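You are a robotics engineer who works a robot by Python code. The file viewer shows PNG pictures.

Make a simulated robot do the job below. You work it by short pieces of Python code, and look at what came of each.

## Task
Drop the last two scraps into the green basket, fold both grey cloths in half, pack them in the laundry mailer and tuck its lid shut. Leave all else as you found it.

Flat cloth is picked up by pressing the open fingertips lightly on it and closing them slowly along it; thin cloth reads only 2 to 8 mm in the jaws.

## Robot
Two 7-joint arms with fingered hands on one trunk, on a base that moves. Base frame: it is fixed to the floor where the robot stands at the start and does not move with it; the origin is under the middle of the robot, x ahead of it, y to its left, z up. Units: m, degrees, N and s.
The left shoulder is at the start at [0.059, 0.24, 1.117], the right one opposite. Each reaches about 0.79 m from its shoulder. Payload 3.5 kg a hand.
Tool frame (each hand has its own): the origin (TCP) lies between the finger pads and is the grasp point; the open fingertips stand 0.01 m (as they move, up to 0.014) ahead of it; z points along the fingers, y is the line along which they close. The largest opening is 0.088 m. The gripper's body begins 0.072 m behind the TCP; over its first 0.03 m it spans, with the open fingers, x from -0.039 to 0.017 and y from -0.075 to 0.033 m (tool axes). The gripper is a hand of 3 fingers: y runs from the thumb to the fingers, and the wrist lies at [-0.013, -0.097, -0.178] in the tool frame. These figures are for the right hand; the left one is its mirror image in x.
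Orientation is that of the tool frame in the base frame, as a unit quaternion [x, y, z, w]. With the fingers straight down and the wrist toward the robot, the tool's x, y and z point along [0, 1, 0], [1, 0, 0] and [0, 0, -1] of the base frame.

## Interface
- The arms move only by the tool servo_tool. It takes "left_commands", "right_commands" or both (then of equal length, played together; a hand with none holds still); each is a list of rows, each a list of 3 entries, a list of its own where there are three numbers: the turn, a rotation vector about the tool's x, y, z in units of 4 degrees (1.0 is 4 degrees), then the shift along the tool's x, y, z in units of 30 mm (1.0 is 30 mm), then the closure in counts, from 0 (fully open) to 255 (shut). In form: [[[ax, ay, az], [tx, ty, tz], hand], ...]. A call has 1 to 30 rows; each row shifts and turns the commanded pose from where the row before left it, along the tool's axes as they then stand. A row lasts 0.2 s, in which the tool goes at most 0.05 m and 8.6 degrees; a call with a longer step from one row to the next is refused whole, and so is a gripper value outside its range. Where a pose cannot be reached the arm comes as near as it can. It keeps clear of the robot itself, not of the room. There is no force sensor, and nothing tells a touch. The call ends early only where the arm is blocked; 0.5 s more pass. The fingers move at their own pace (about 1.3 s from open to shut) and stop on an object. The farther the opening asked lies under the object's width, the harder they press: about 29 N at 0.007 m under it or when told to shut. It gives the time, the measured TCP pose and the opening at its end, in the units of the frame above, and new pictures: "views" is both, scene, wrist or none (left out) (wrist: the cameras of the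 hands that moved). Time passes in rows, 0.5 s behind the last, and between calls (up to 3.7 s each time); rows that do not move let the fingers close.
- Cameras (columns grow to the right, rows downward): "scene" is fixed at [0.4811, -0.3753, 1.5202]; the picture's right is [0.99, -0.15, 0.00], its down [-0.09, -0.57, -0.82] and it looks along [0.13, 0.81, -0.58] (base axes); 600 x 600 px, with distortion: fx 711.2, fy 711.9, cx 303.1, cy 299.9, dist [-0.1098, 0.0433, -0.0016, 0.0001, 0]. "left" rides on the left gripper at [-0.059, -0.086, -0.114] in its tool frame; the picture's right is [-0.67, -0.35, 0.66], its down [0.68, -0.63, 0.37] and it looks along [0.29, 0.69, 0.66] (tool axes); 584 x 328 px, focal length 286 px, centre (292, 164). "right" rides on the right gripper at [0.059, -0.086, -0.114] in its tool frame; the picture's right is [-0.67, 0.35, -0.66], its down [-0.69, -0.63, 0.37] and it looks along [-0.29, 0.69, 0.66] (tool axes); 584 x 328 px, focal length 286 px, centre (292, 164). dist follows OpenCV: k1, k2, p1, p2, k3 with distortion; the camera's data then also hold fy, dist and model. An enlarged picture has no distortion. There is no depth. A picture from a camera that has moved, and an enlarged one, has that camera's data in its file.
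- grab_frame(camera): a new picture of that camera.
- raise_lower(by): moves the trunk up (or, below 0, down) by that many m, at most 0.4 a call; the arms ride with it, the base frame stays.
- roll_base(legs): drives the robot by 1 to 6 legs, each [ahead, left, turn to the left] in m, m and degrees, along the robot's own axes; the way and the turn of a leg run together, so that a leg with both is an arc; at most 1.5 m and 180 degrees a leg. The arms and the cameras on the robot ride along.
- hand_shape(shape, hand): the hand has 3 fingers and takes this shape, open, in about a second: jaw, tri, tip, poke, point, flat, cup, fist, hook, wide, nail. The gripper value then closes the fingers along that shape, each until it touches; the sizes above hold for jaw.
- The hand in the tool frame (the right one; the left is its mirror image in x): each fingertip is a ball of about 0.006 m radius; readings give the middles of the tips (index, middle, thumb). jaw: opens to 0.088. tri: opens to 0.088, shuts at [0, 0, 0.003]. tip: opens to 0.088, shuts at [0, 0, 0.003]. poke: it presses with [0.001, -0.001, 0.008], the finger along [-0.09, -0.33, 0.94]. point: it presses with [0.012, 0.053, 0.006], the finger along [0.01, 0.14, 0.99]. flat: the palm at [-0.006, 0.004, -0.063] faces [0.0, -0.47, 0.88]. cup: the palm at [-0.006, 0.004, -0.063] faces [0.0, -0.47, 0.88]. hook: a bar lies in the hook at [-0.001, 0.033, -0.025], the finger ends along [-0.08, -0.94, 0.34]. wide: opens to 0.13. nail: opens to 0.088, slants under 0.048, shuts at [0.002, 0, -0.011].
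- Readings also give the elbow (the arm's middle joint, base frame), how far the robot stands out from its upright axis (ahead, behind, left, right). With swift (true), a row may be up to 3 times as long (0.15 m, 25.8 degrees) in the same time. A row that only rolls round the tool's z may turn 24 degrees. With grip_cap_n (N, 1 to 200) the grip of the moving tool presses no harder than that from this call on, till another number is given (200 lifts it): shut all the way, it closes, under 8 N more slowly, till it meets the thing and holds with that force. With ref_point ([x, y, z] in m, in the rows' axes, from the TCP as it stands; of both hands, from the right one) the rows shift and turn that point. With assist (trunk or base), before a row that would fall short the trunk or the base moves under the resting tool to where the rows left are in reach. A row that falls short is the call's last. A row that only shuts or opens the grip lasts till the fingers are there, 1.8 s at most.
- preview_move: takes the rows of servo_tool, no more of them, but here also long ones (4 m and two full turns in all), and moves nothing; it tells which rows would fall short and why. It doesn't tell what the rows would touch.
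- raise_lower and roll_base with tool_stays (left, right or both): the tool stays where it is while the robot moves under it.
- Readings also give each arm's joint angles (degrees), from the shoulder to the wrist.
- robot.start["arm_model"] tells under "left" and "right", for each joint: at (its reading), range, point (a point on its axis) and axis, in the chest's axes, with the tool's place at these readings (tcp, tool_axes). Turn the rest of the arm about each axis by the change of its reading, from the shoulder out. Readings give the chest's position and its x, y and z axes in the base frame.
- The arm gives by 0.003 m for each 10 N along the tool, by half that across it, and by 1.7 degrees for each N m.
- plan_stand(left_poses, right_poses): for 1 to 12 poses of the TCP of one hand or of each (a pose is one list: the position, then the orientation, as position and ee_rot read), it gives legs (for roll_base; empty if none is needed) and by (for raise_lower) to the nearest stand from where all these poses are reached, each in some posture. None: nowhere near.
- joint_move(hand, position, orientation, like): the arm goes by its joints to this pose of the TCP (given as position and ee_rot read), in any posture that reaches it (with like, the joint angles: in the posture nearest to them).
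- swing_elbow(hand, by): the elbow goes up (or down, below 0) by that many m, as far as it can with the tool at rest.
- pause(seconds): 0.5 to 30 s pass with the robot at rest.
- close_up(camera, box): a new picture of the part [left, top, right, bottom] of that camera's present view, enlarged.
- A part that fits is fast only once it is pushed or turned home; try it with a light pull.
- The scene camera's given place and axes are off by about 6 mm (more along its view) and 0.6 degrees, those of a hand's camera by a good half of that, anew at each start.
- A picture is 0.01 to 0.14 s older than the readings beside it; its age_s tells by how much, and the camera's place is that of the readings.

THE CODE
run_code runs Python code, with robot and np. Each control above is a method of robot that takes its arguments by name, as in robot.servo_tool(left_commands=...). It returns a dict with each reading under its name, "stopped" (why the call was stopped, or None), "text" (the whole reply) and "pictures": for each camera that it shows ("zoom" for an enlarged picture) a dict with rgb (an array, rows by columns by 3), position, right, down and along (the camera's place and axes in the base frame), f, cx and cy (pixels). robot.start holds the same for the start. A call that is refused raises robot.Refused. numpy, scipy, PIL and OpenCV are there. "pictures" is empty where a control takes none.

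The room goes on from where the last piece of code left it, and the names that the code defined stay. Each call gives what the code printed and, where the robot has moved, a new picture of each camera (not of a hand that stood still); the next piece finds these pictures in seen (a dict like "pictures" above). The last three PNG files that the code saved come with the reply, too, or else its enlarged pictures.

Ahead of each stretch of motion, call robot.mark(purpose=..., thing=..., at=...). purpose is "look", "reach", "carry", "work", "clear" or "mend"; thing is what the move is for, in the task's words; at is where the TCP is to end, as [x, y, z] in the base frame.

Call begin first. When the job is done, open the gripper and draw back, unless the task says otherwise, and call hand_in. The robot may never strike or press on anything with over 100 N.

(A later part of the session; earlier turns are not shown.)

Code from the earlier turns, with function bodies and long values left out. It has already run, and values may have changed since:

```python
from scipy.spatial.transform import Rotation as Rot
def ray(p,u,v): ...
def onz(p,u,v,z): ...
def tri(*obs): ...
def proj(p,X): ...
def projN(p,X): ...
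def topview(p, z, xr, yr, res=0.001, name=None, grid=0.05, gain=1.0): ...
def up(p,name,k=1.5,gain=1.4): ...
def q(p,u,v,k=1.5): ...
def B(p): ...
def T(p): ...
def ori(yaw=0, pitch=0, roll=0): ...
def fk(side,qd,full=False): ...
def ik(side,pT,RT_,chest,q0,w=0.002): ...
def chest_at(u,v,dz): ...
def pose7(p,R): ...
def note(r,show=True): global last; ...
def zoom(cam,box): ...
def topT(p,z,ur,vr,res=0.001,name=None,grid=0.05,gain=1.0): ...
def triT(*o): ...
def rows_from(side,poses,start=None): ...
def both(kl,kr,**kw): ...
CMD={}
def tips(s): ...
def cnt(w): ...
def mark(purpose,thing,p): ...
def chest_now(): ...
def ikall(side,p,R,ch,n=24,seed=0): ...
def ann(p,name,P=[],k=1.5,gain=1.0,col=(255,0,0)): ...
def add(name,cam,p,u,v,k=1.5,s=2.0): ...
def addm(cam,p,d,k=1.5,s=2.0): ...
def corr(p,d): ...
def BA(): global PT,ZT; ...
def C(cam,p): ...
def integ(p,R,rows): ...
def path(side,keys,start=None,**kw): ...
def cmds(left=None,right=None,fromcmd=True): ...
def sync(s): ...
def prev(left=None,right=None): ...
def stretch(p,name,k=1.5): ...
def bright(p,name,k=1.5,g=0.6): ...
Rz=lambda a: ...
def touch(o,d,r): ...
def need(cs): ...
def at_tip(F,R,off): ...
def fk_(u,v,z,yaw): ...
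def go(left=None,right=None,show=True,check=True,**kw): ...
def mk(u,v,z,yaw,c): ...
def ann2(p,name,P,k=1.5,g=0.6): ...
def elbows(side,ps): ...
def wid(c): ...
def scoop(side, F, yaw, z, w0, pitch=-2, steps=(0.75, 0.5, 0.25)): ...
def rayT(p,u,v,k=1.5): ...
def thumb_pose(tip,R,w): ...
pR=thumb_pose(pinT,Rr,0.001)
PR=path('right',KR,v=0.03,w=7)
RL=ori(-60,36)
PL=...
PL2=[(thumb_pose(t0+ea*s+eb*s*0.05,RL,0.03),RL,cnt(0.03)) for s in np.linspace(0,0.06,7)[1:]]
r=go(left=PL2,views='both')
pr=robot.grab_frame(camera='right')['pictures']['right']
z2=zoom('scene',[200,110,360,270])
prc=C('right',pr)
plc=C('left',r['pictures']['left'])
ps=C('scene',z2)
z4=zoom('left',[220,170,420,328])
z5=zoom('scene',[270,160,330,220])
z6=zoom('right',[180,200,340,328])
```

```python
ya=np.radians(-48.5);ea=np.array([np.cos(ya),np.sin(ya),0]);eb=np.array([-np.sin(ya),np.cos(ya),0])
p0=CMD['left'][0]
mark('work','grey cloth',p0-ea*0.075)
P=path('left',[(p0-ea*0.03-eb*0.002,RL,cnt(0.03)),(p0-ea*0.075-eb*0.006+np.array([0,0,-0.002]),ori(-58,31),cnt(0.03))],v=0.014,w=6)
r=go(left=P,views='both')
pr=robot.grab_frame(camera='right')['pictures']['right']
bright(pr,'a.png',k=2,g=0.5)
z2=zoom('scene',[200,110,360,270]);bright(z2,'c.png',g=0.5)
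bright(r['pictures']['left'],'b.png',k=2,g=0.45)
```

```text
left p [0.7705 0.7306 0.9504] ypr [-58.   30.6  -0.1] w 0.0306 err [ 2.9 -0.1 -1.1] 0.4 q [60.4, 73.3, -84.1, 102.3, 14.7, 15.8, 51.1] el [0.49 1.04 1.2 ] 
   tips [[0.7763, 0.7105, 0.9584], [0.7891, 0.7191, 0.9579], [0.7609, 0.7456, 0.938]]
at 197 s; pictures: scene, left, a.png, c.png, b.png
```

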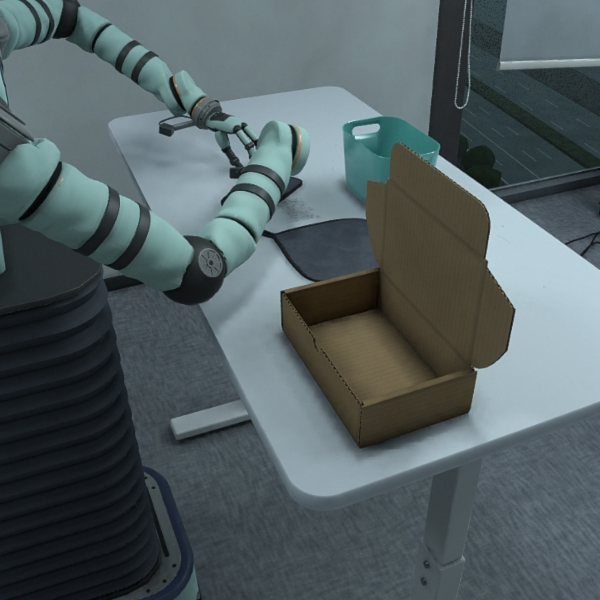

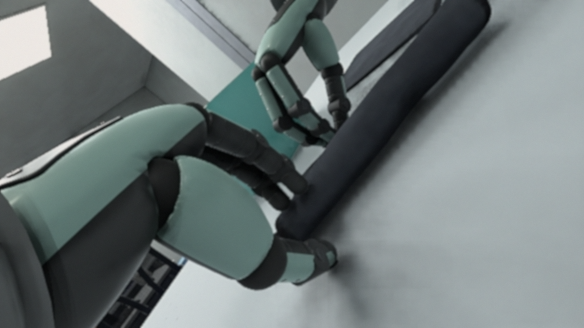

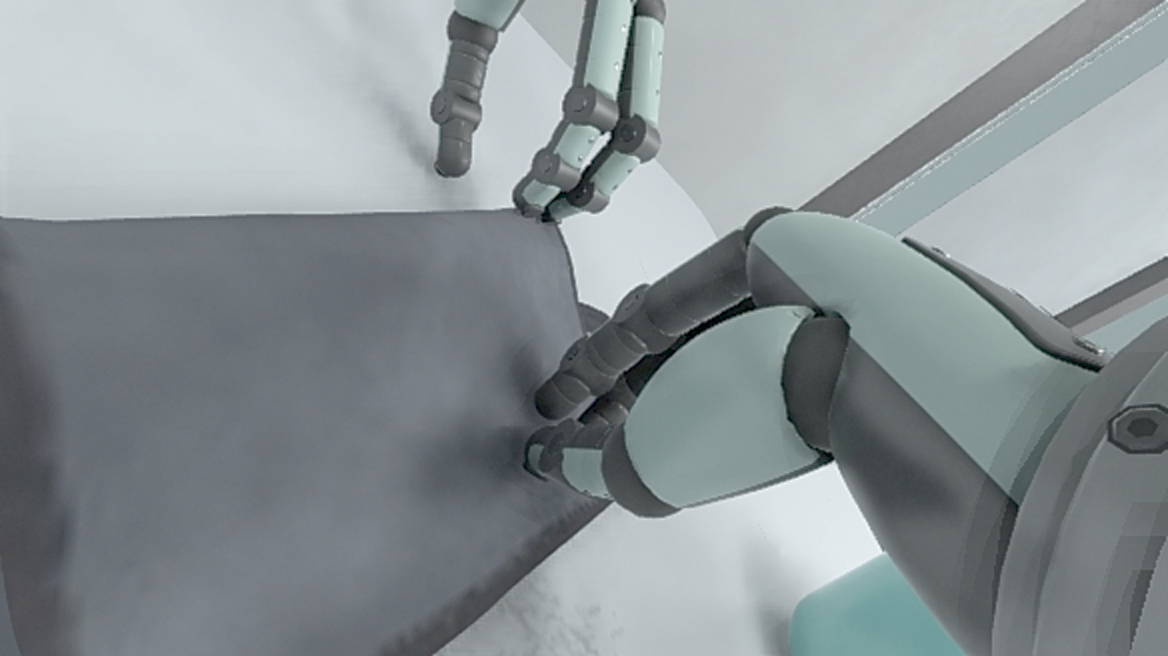

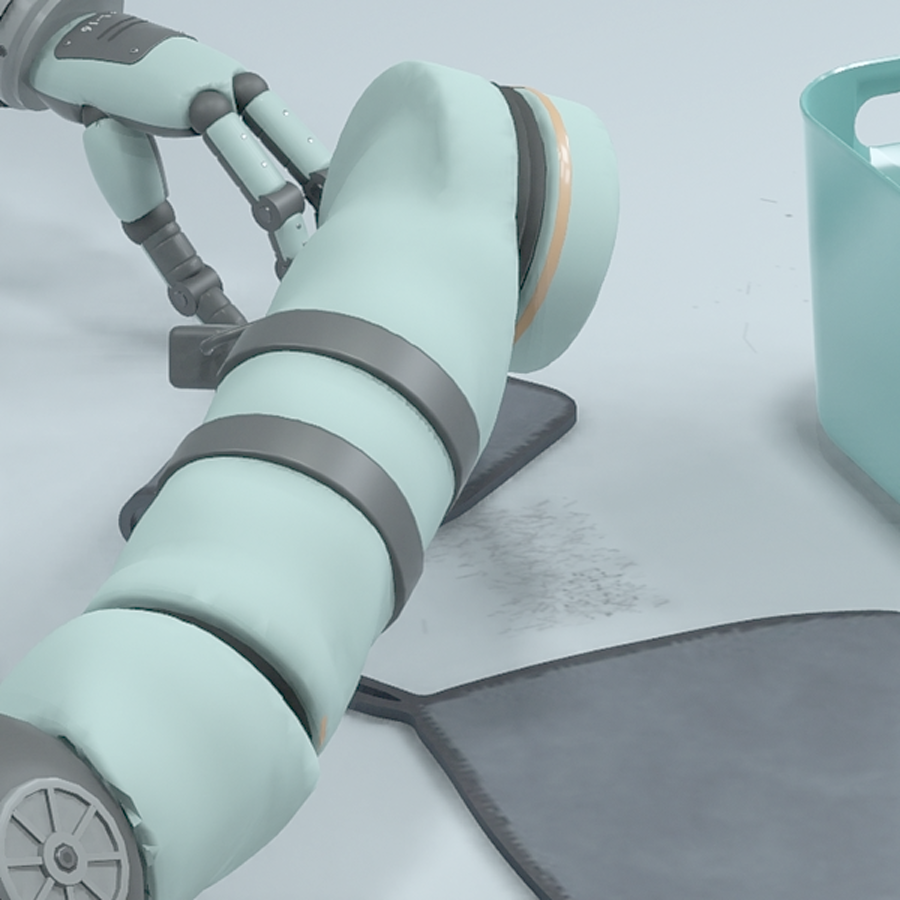

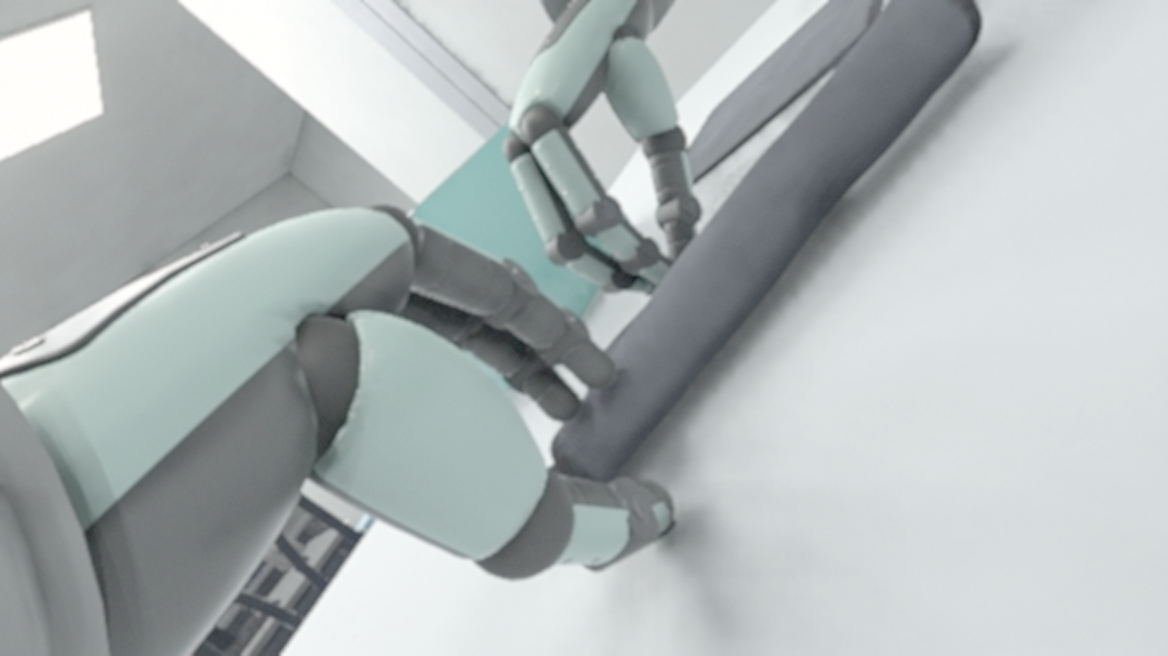

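```python
mark('clear','grey cloth',(0.74,0.47,1.06))
KL=[((0.765,0.737,0.99),ori(-55,22),60),((0.75,0.745,1.05),ori(-45,5),30)]
KR=[(CMD['right'][0]+np.array([0,-0.005,0.04]),ori(66,16),220),((0.74,0.47,1.06),ori(50,3),30)]
r=go(**both(KL,KR,v=0.035,w=7),views='both')
pl=C('left',r['pictures']['left']);pr=C('right',r['pictures']['right'])
topT(pr,0.937,(0.64,0.90),(0.48,0.80),0.0004,'a.png',0.02,1.6)
topT(pl,0.937,(0.64,0.90),(0.48,0.80),0.0004,'b.png',0.02,1.6)
```

```text
left p [0.7521 0.7456 1.0498] ypr [-44.6   4.7  -0.1] w 0.0781 err [ 2.1  0.6 -0.2] 0.6 q [130.5, 66.5, -147.0, 115.7, -27.2, 3.2, 140.9] el [0.51 0.95 1.42] 
   tips [[0.7801, 0.7096, 1.0499], [0.7903, 0.722, 1.0509], [0.7197, 0.7762, 1.0437]]
right p [0.7391 0.4697 1.0568] ypr [49.9  3.2 -0.2] w 0.0796 err [-0.9 -0.3 -3.2] 0.3 q [50.6, 39.4, -29.4, 115.5, 90.2, -99.4, 43.3] el [0.55 0.16 1.09] 
   tips [[0.7646, 0.5075, 1.0552], [0.776, 0.4979, 1.0571], [0.709, 0.4341, 1.0513]]
at 200 s; pictures: scene, right, left, a.png, b.png
```

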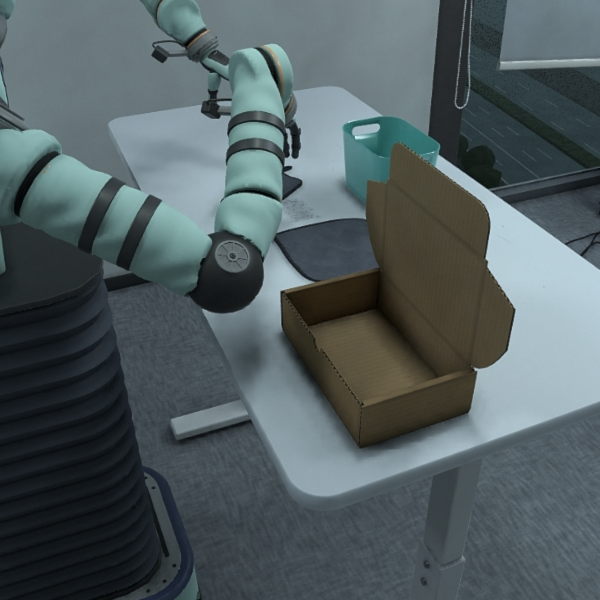

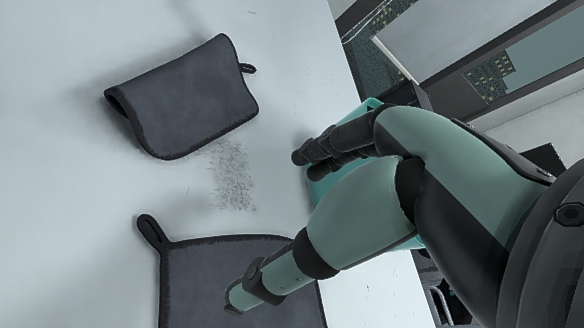

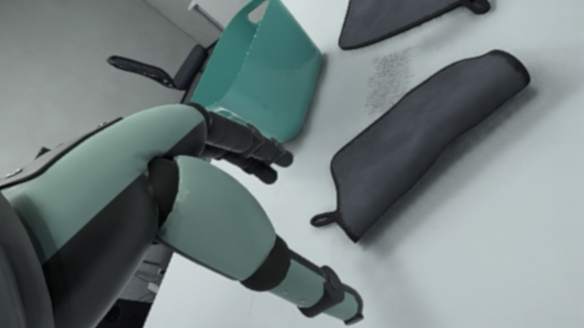

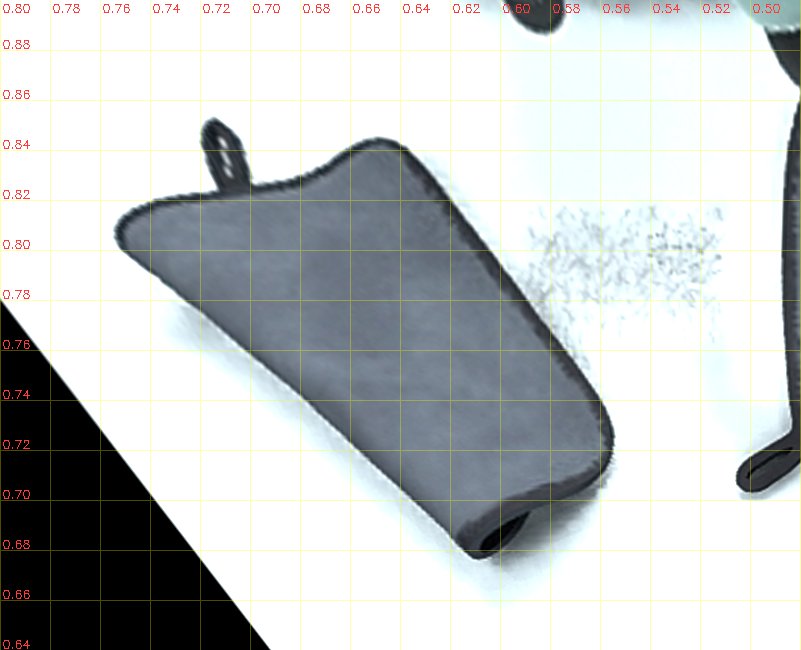

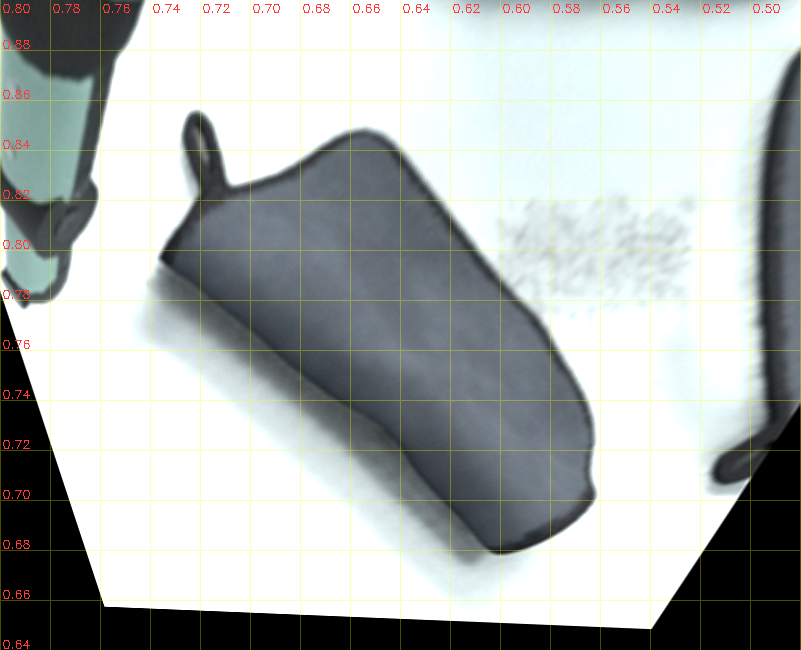

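```python
print([ (j['range']) for j in (robot.start['arm_model']['left']['joints'] if isinstance(robot.start['arm_model']['left'],dict) and 'joints' in robot.start['arm_model']['left'] else [])])
print(robot.start['arm_model']['left'] if 'joints' not in robot.start['arm_model']['left'] else '')
z=zoom('right',[90,10,290,180]);zr=C('right',z)
z=zoom('left',[290,100,450,260]);zl=C('left',z)
topT(zr,0.933,(0.74,0.88),(0.58,0.76),0.0002,'a.png',0.01,1.8)
topT(zl,0.933,(0.74,0.88),(0.58,0.76),0.0002,'b.png',0.01,1.8)
bright(zr,'c.png',g=0.5)
```

```text
[]
{'at': [-6.29, 91.66, 45.5, 125.32, 118.09, -99.19, 65.81], 'range': [[-66.0, 170.0], [-23.0, 147.0], [-147.0, 147.0], [2.0, 144.0], [-164.0, 164.0], [-164.0, 164.0], [-172.0, 172.0]], 'point': [[0.037, 0.1716, 0.001], [0.0348, 0.2389, 0.0012], [0.0321, 0.3292, 0.0041], [0.0481, 0.5399, 0.0292], [0.1193, 0.5108, 0.0865], [0.2448, 0.399, 0.1841], [0.2851, 0.399, 0.1466]], 'axis': [[0.001, -0.955, -0.2967], [0.9942, 0.0327, -0.1021], [0.0296, -0.9991, -0.0316], [0.6369, 0.0432, -0.7697], [-0.6457, 0.5754, -0.5019], [-0.9044, -0.3537, -0.2385], [-0.7322, -0.0009, 0.6811]], 'slides': [False, False, False, False, False, False, False], 'tcp': [0.3713, 0.3865, 0.0259], 'tool_axes': [[0.0006, 1.0, 0.002], [0.9846, -0.001, 0.1749], [0.1749, 0.0019, -0.9846]]}
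at 200 s; pictures: a.png, b.png, c.png
```

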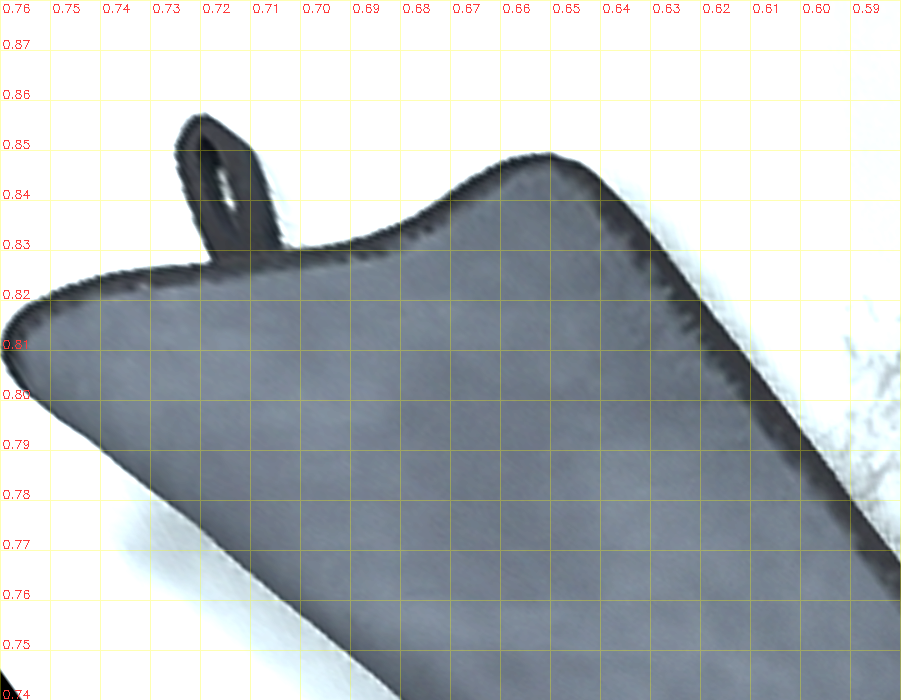

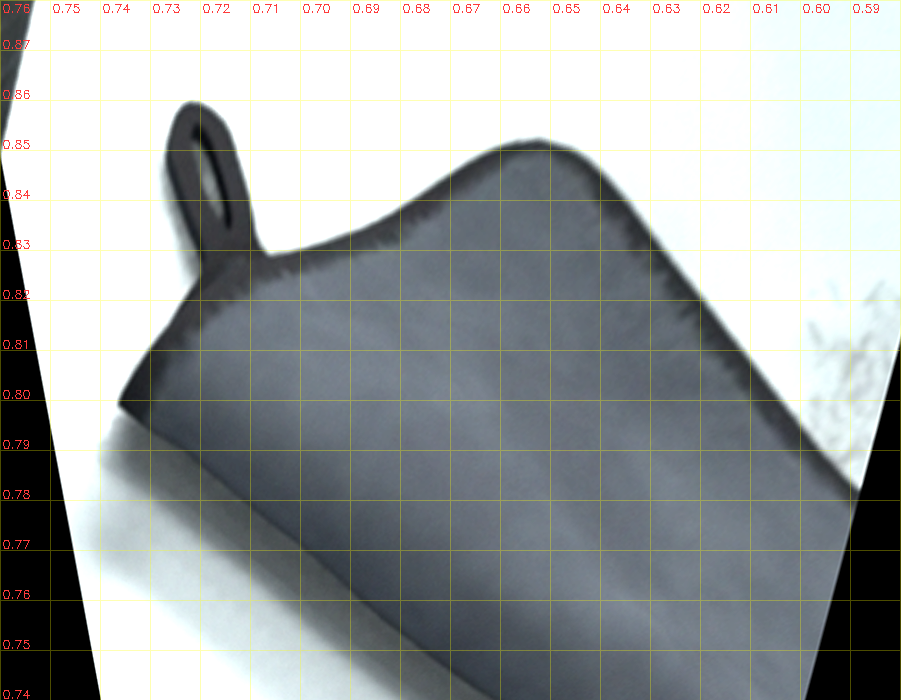

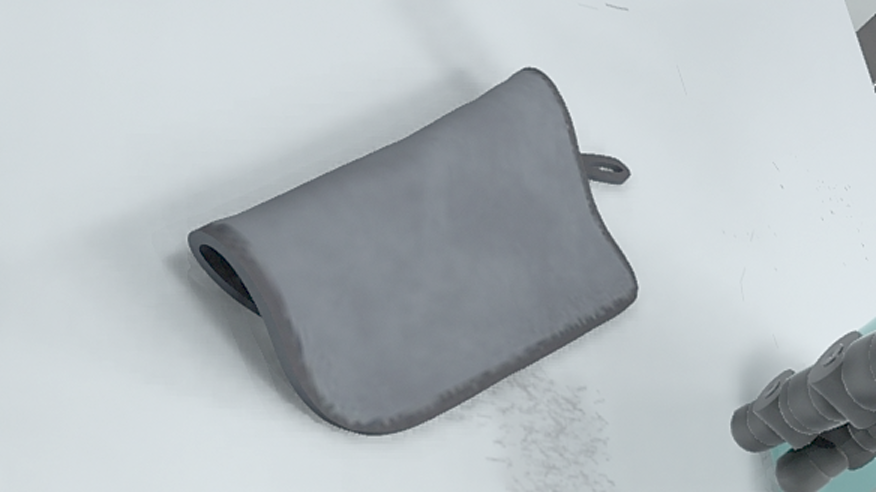

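```python
z=zoom('left',[300,20,560,260]);zl=C('left',z);bright(zl,'a.png',g=0.45)
z=zoom('right',[90,70,190,170]);zr2=C('right',z);bright(zr2,'b.png',g=0.4)
z=zoom('left',[290,170,400,260]);zl2=C('left',z);bright(zl2,'c.png',g=0.4)
```

```text
at 200 s; pictures: a.png, b.png, c.png
```

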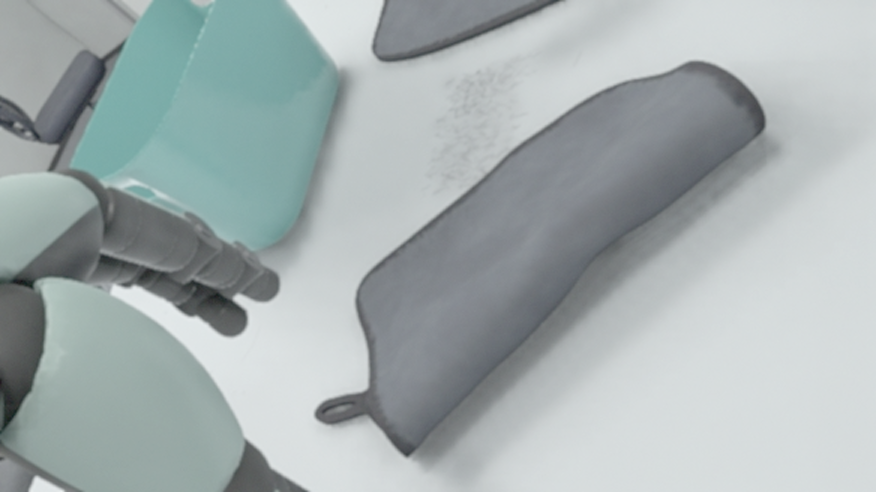

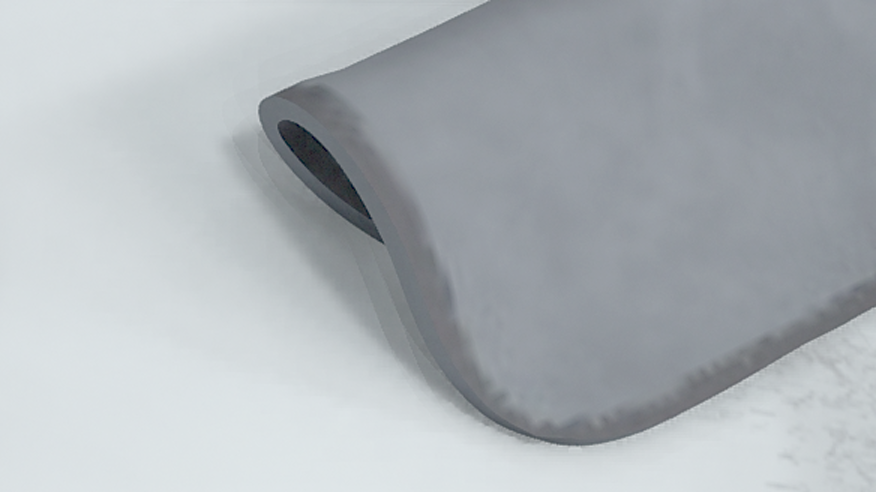

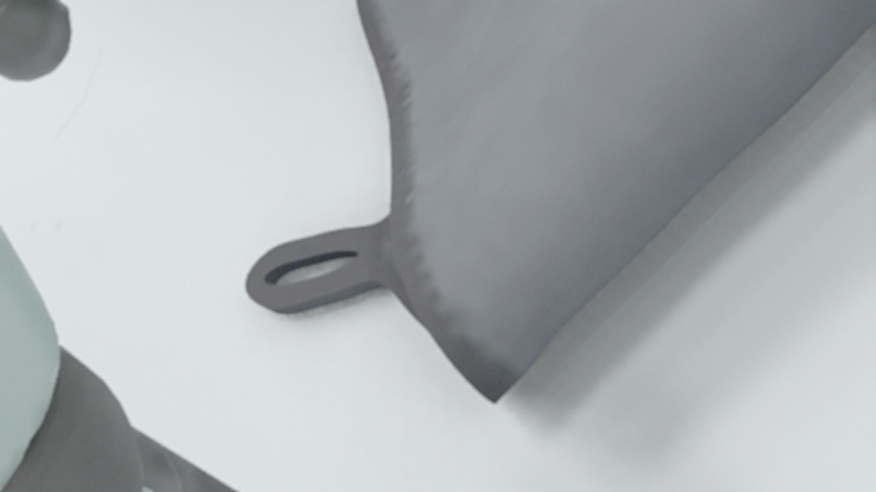

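```python
print('creaseL',triT(q(zr,528,68),q(zl2,462,368)),triT(q(zr,522,70),q(zl2,494,402)),triT(q(zr,540,72),q(zl2,430,325)))
print('creaseR',triT(q(zr2,260,108),q(zl,764,118)),triT(q(zr2,270,98),q(zl,745,82)),triT(q(zr2,300,100),q(zl,712,64)))
print('looptip',triT(q(zr,630,174),q(zl2,247,283)))
print('hole',triT(q(zr,607,167),q(zl2,312,267)))
print('corner',triT(q(zr,637,290),q(zl,358,292)))
for nm,(u,v) in [('lowerhemR',(384,242)),('topR',(500,425)),('topR2',(580,443))]: print(nm,T(onz(*q(zr2,u,v),0.931)).round(3))
```

```text
creaseL (array([0.7935, 0.7349, 0.9497]), [0.0007, 0.0007]) (array([0.7924, 0.7381, 0.9441]), [0.0008, 0.0008]) (array([0.7967, 0.7301, 0.9545]), [0.0014, 0.0014])
creaseR (array([0.6766, 0.6041, 0.9437]), [0.0011, 0.0011]) (array([0.6777, 0.5974, 0.9561]), [0.0033, 0.0033]) (array([0.6827, 0.5932, 0.9638]), [0.0059, 0.0059])
looptip (array([0.8602, 0.7219, 0.9309]), [0.0007, 0.0007])
hole (array([0.8442, 0.7176, 0.9323]), [0.0003, 0.0003])
corner (array([0.8528, 0.6518, 0.9296]), [0.0007, 0.0007])
lowerhemR [0.698 0.592 0.931]
topR [0.717 0.559 0.931]
topR2 [0.731 0.558 0.931]
at 200 s; pictures: none, as the robot has not moved
```

```python
RLp=ori(-5,6,-33);hole=np.array([0.847,0.7185,0.9352])
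pL=at_tip(hole,RLp,(0.009,0.0065,0.003))
piv=np.array([0.702,0.634,0])
def pinR(ang,dz=0):
    Rz=Rot.from_euler('z',ang,degrees=True).as_matrix();R=Rz@ori(25,-4)
    F=piv+Rz@(np.array([0.837,0.642,0.9345+dz])-piv)
    return at_tip(F,R,(0.005,0.011,0.003)),R,cnt(0.010)
KL=[(pL+np.array([-0.01,0.01,0.035]),RLp,250),(pL,RLp,250)]
p,R,c=pinR(0);KR=[(p+np.array([-0.005,-0.01,0.035]),R,c),(p,R,c)]
A=both(KL,KR,v=0.03,w=7)
S=[pinR(a) for a in np.linspace(0,20,7)[1:]]
rr=robot.preview_move(**cmds(A['left']+[A['left'][-1]]*len(S),A['right']+S));print(rr['text']);print(rr.keys())
```

```text
every row is in reach
left fingertips at the last pose, as now bent (base frame): [[0.695, 0.895, 0.944], [0.692, 0.908, 0.936], [0.606, 0.881, 0.934]]
right fingertips at the last pose, as now bent (base frame): [[0.657, 0.893, 0.931], [0.67, 0.885, 0.932], [0.614, 0.813, 0.938]]
dict_keys(['stopped', 'text', 'every row is in reach', 'left fingertips at the last pose, as now bent (base frame)', 'right fingertips at the last pose, as now bent (base frame)', 'pictures'])
at 200 s; pictures: scene
```

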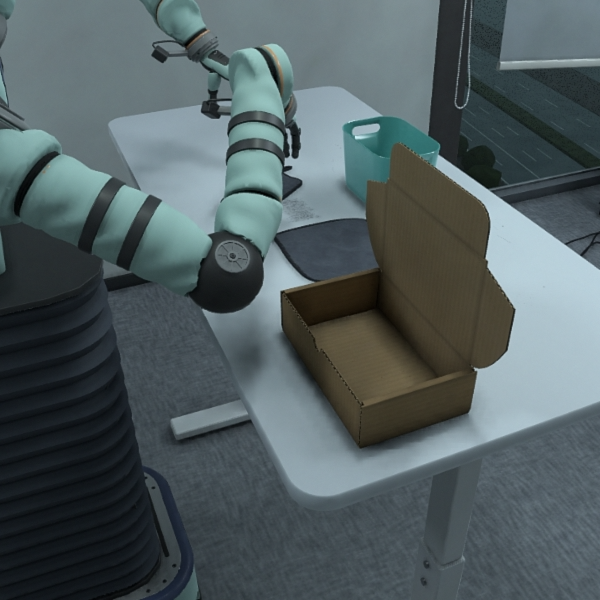

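```python
mark('mend','grey cloth',A['right'][-1][0])
r=go(**A,views='both')
bright(r['pictures']['right'],'a.png',k=2,g=0.5)
bright(r['pictures']['left'],'b.png',k=2,g=0.45)
```

```text
left p [0.8429 0.7146 0.9431] ypr [ -5.1   6.  -33. ] w 0.0017 err [3.2 1.8 1.1] 0.1 q [86.6, 61.1, -111.3, 94.9, 4.4, -11.9, 147.7] el [0.57 0.97 1.26] 
   tips [[0.8473, 0.709, 0.9436], [0.8496, 0.7211, 0.9375], [0.8361, 0.7136, 0.9412]]
right p [0.8282 0.6343 0.9402] ypr [24.8 -4.1  0.1] w 0.0094 err [-1.2  1.4  1.9] 0.2 q [65.3, 6.9, -48.1, 67.4, 57.6, -86.7, 60.5] el [0.59 0.35 1.09] 
   tips [[0.832, 0.6416, 0.9372], [0.8407, 0.6304, 0.9363], [0.8219, 0.6313, 0.9396]]
at 203 s; pictures: scene, right, left, a.png, b.png
```

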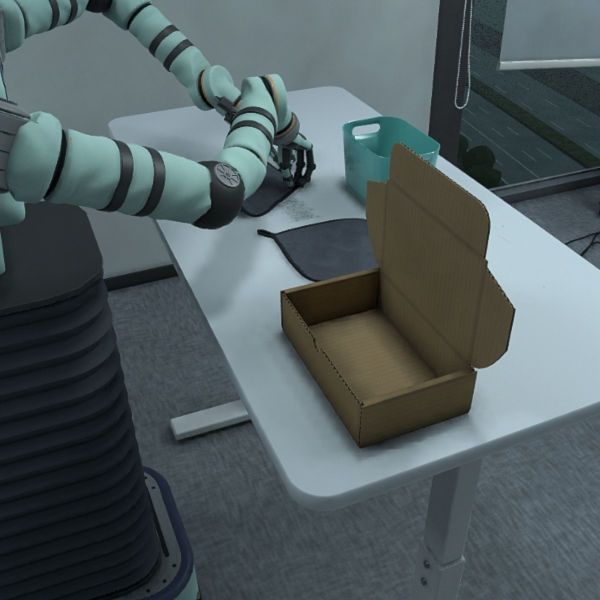

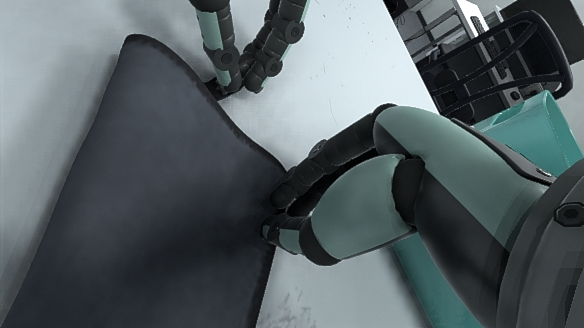

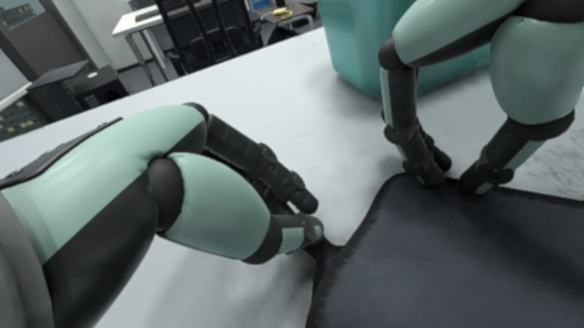

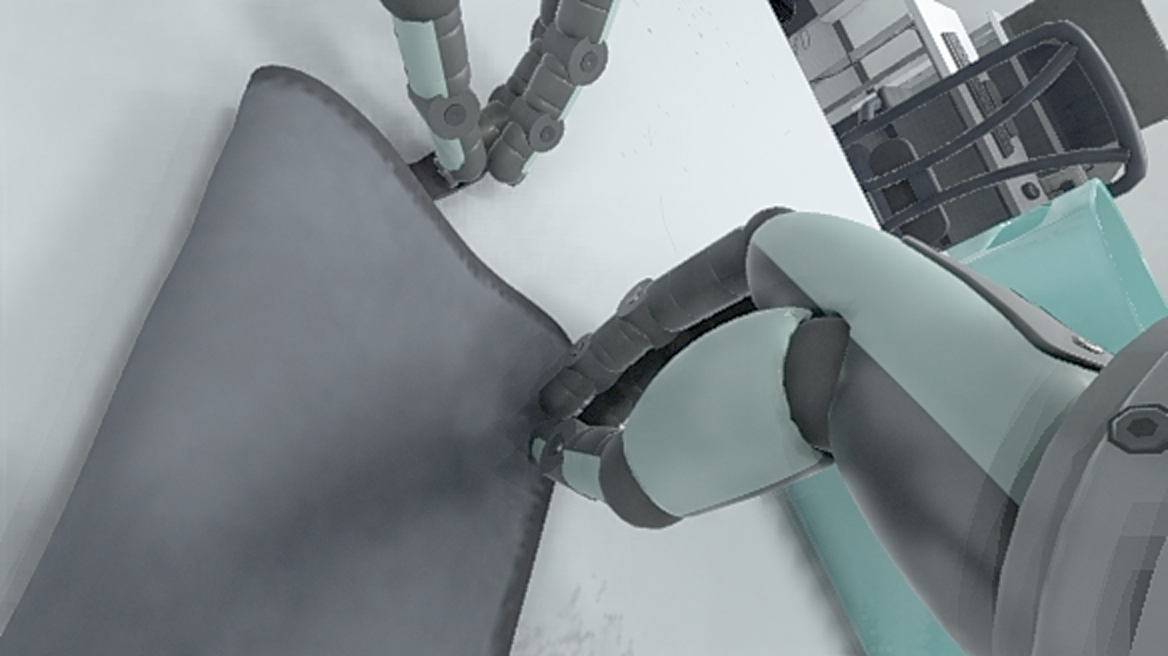

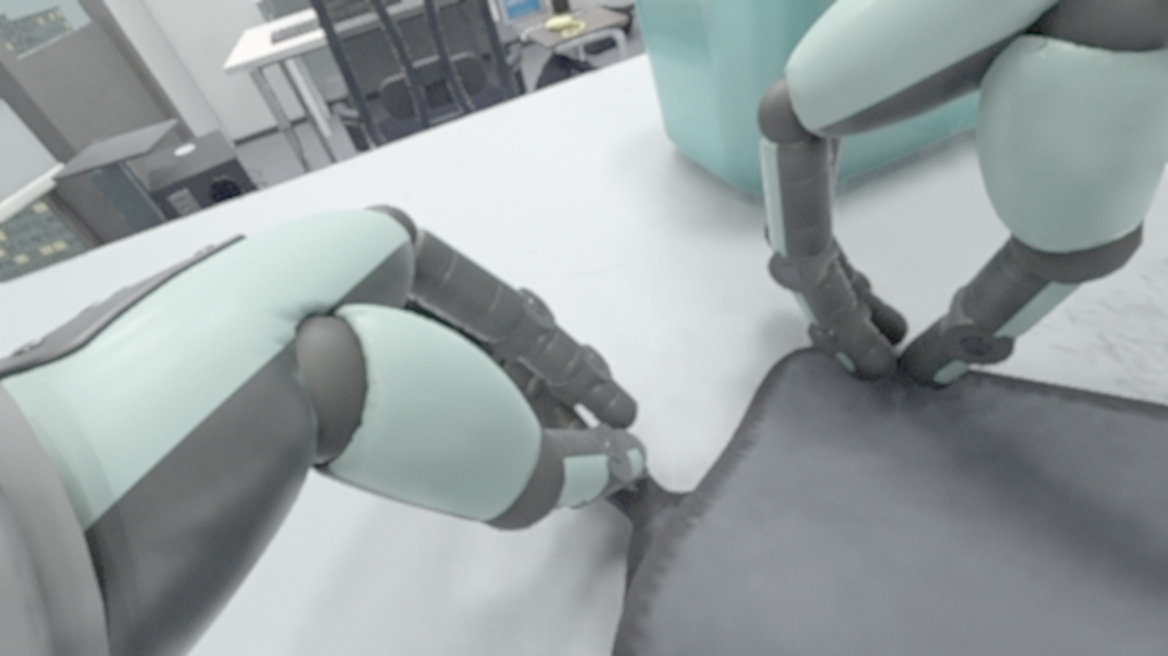

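```python
mark('mend','grey cloth',pinR(20)[0])
S=[pinR(a) for a in (1.5,4,6.5,9,11.5,13)]
Lh=[(pL+np.array([0,0,-0.001]),RLp,250)]*len(S)
r=go(left=Lh,right=S,views='both')
bright(r['pictures']['right'],'a.png',k=2,g=0.5)
bright(r['pictures']['left'],'b.png',k=2,g=0.45)
z2=zoom('scene',[220,140,340,260]);bright(z2,'c.png',g=0.5)
```

```text
left p [0.8417 0.7137 0.9424] ypr [ -4.8   5.9 -32.9] w 0.0024 err [2.  0.8 1.4] 0.2 q [86.9, 60.8, -111.7, 94.8, 4.8, -11.9, 147.7] el [0.56 0.97 1.26] 
   tips [[0.8475, 0.7073, 0.9428], [0.848, 0.7197, 0.9359], [0.8345, 0.7123, 0.9391]]
right p [0.8255 0.6629 0.9407] ypr [37.9 -3.7 -0.1] w 0.0097 err [-0.9  1.3  2.4] 0.3 q [68.2, 4.0, -48.2, 60.6, 61.9, -79.0, 43.3] el [0.59 0.37 1.1 ] 
   tips [[0.8314, 0.6739, 0.9368], [0.8399, 0.6626, 0.9365], [0.8158, 0.6546, 0.9383]]
at 204 s; pictures: scene, right, a.png, b.png, c.png
```

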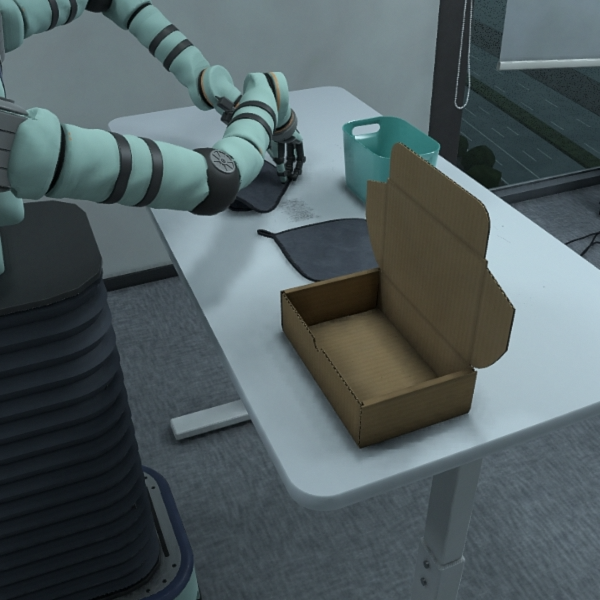

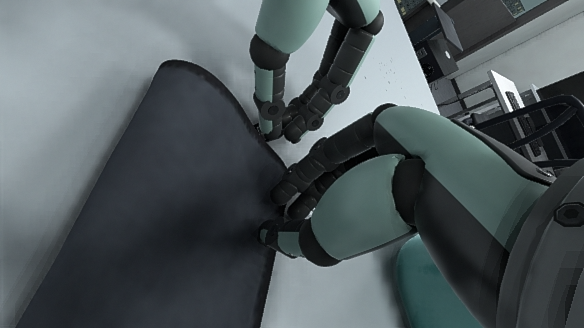

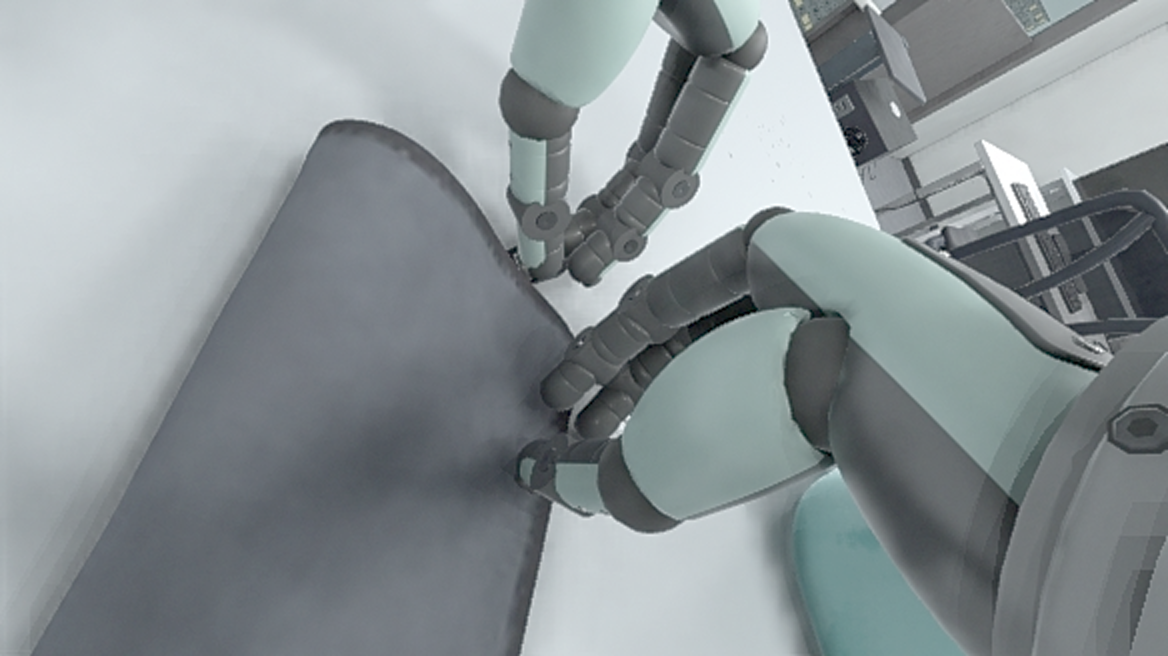

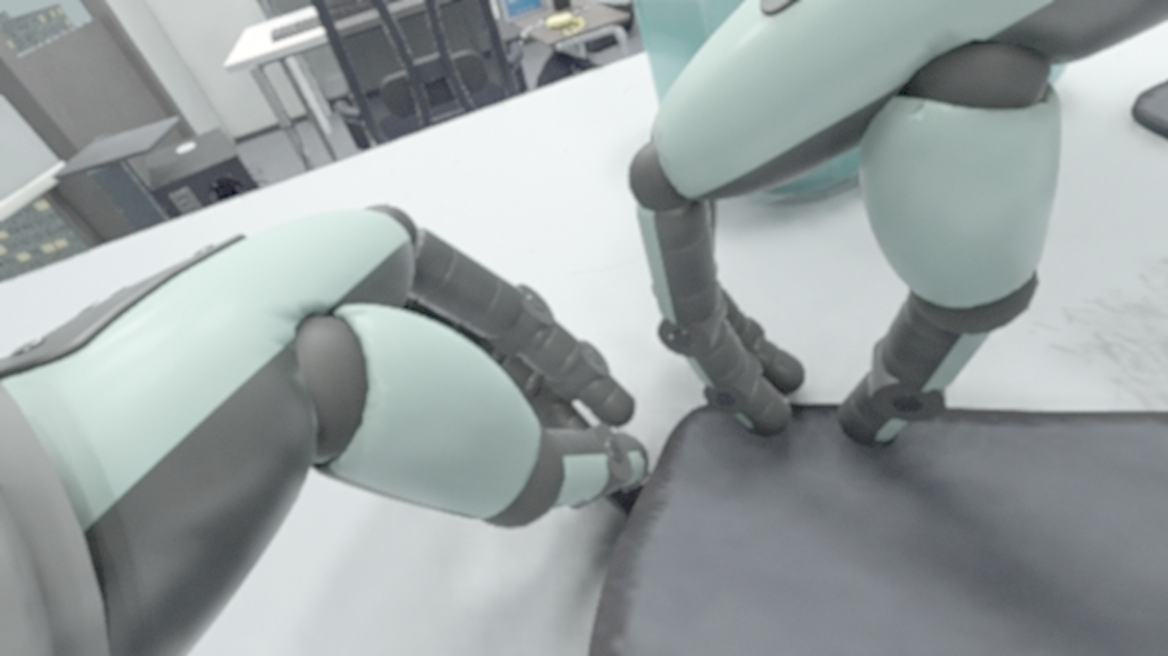

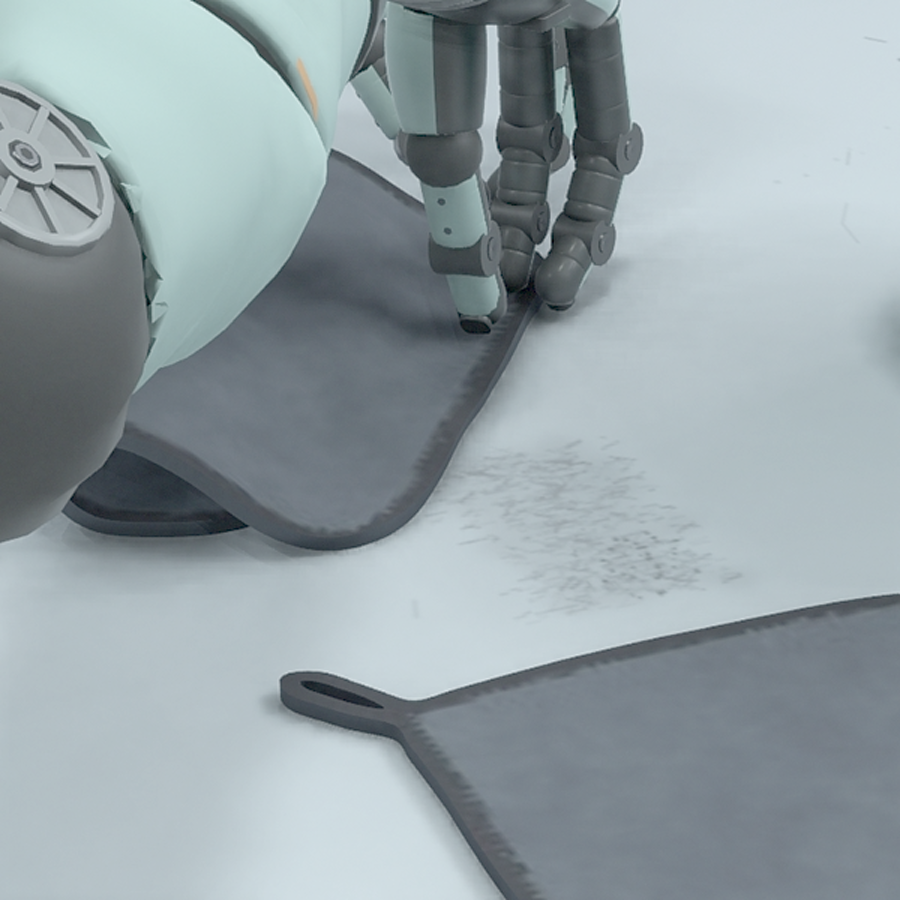

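```python
p13,R13,c=pinR(13);F13=p13+R13@np.array([0.005,0.011,0.003])
S=[]
for s in (0.2,0.5,0.8,1.0):
    ang=13+4*s;ya=np.radians(-52.6+ang);ea=np.array([np.cos(ya),np.sin(ya),0])
    R=Rot.from_euler('z',4*s,degrees=True).as_matrix()@R13
    S.append((at_tip(F13-ea*0.021*s+np.array([0,0,0.001*s]),R,(0.005,0.011,0.003)),R,c))
r=go(right=S,views='both')
bright(r['pictures']['right'],'a.png',k=2,g=0.5)
bright(robot.grab_frame(camera='left')['pictures']['left'],'b.png',k=2,g=0.45)
z2=zoom('scene',[210,140,330,260]);bright(z2,'c.png',g=0.5)
```

```text
right p [0.8111 0.6734 0.9407] ypr [42.  -3.6  0.1] w 0.0108 err [ 1.  -0.1  1.4] 0.4 q [67.4, 3.5, -48.7, 62.9, 63.0, -79.5, 41.3] el [0.59 0.37 1.1 ] 
   tips [[0.8164, 0.6855, 0.937], [0.8255, 0.6741, 0.9365], [0.802, 0.6644, 0.9383]]
at 206 s; pictures: scene, right, a.png, b.png, c.png
```

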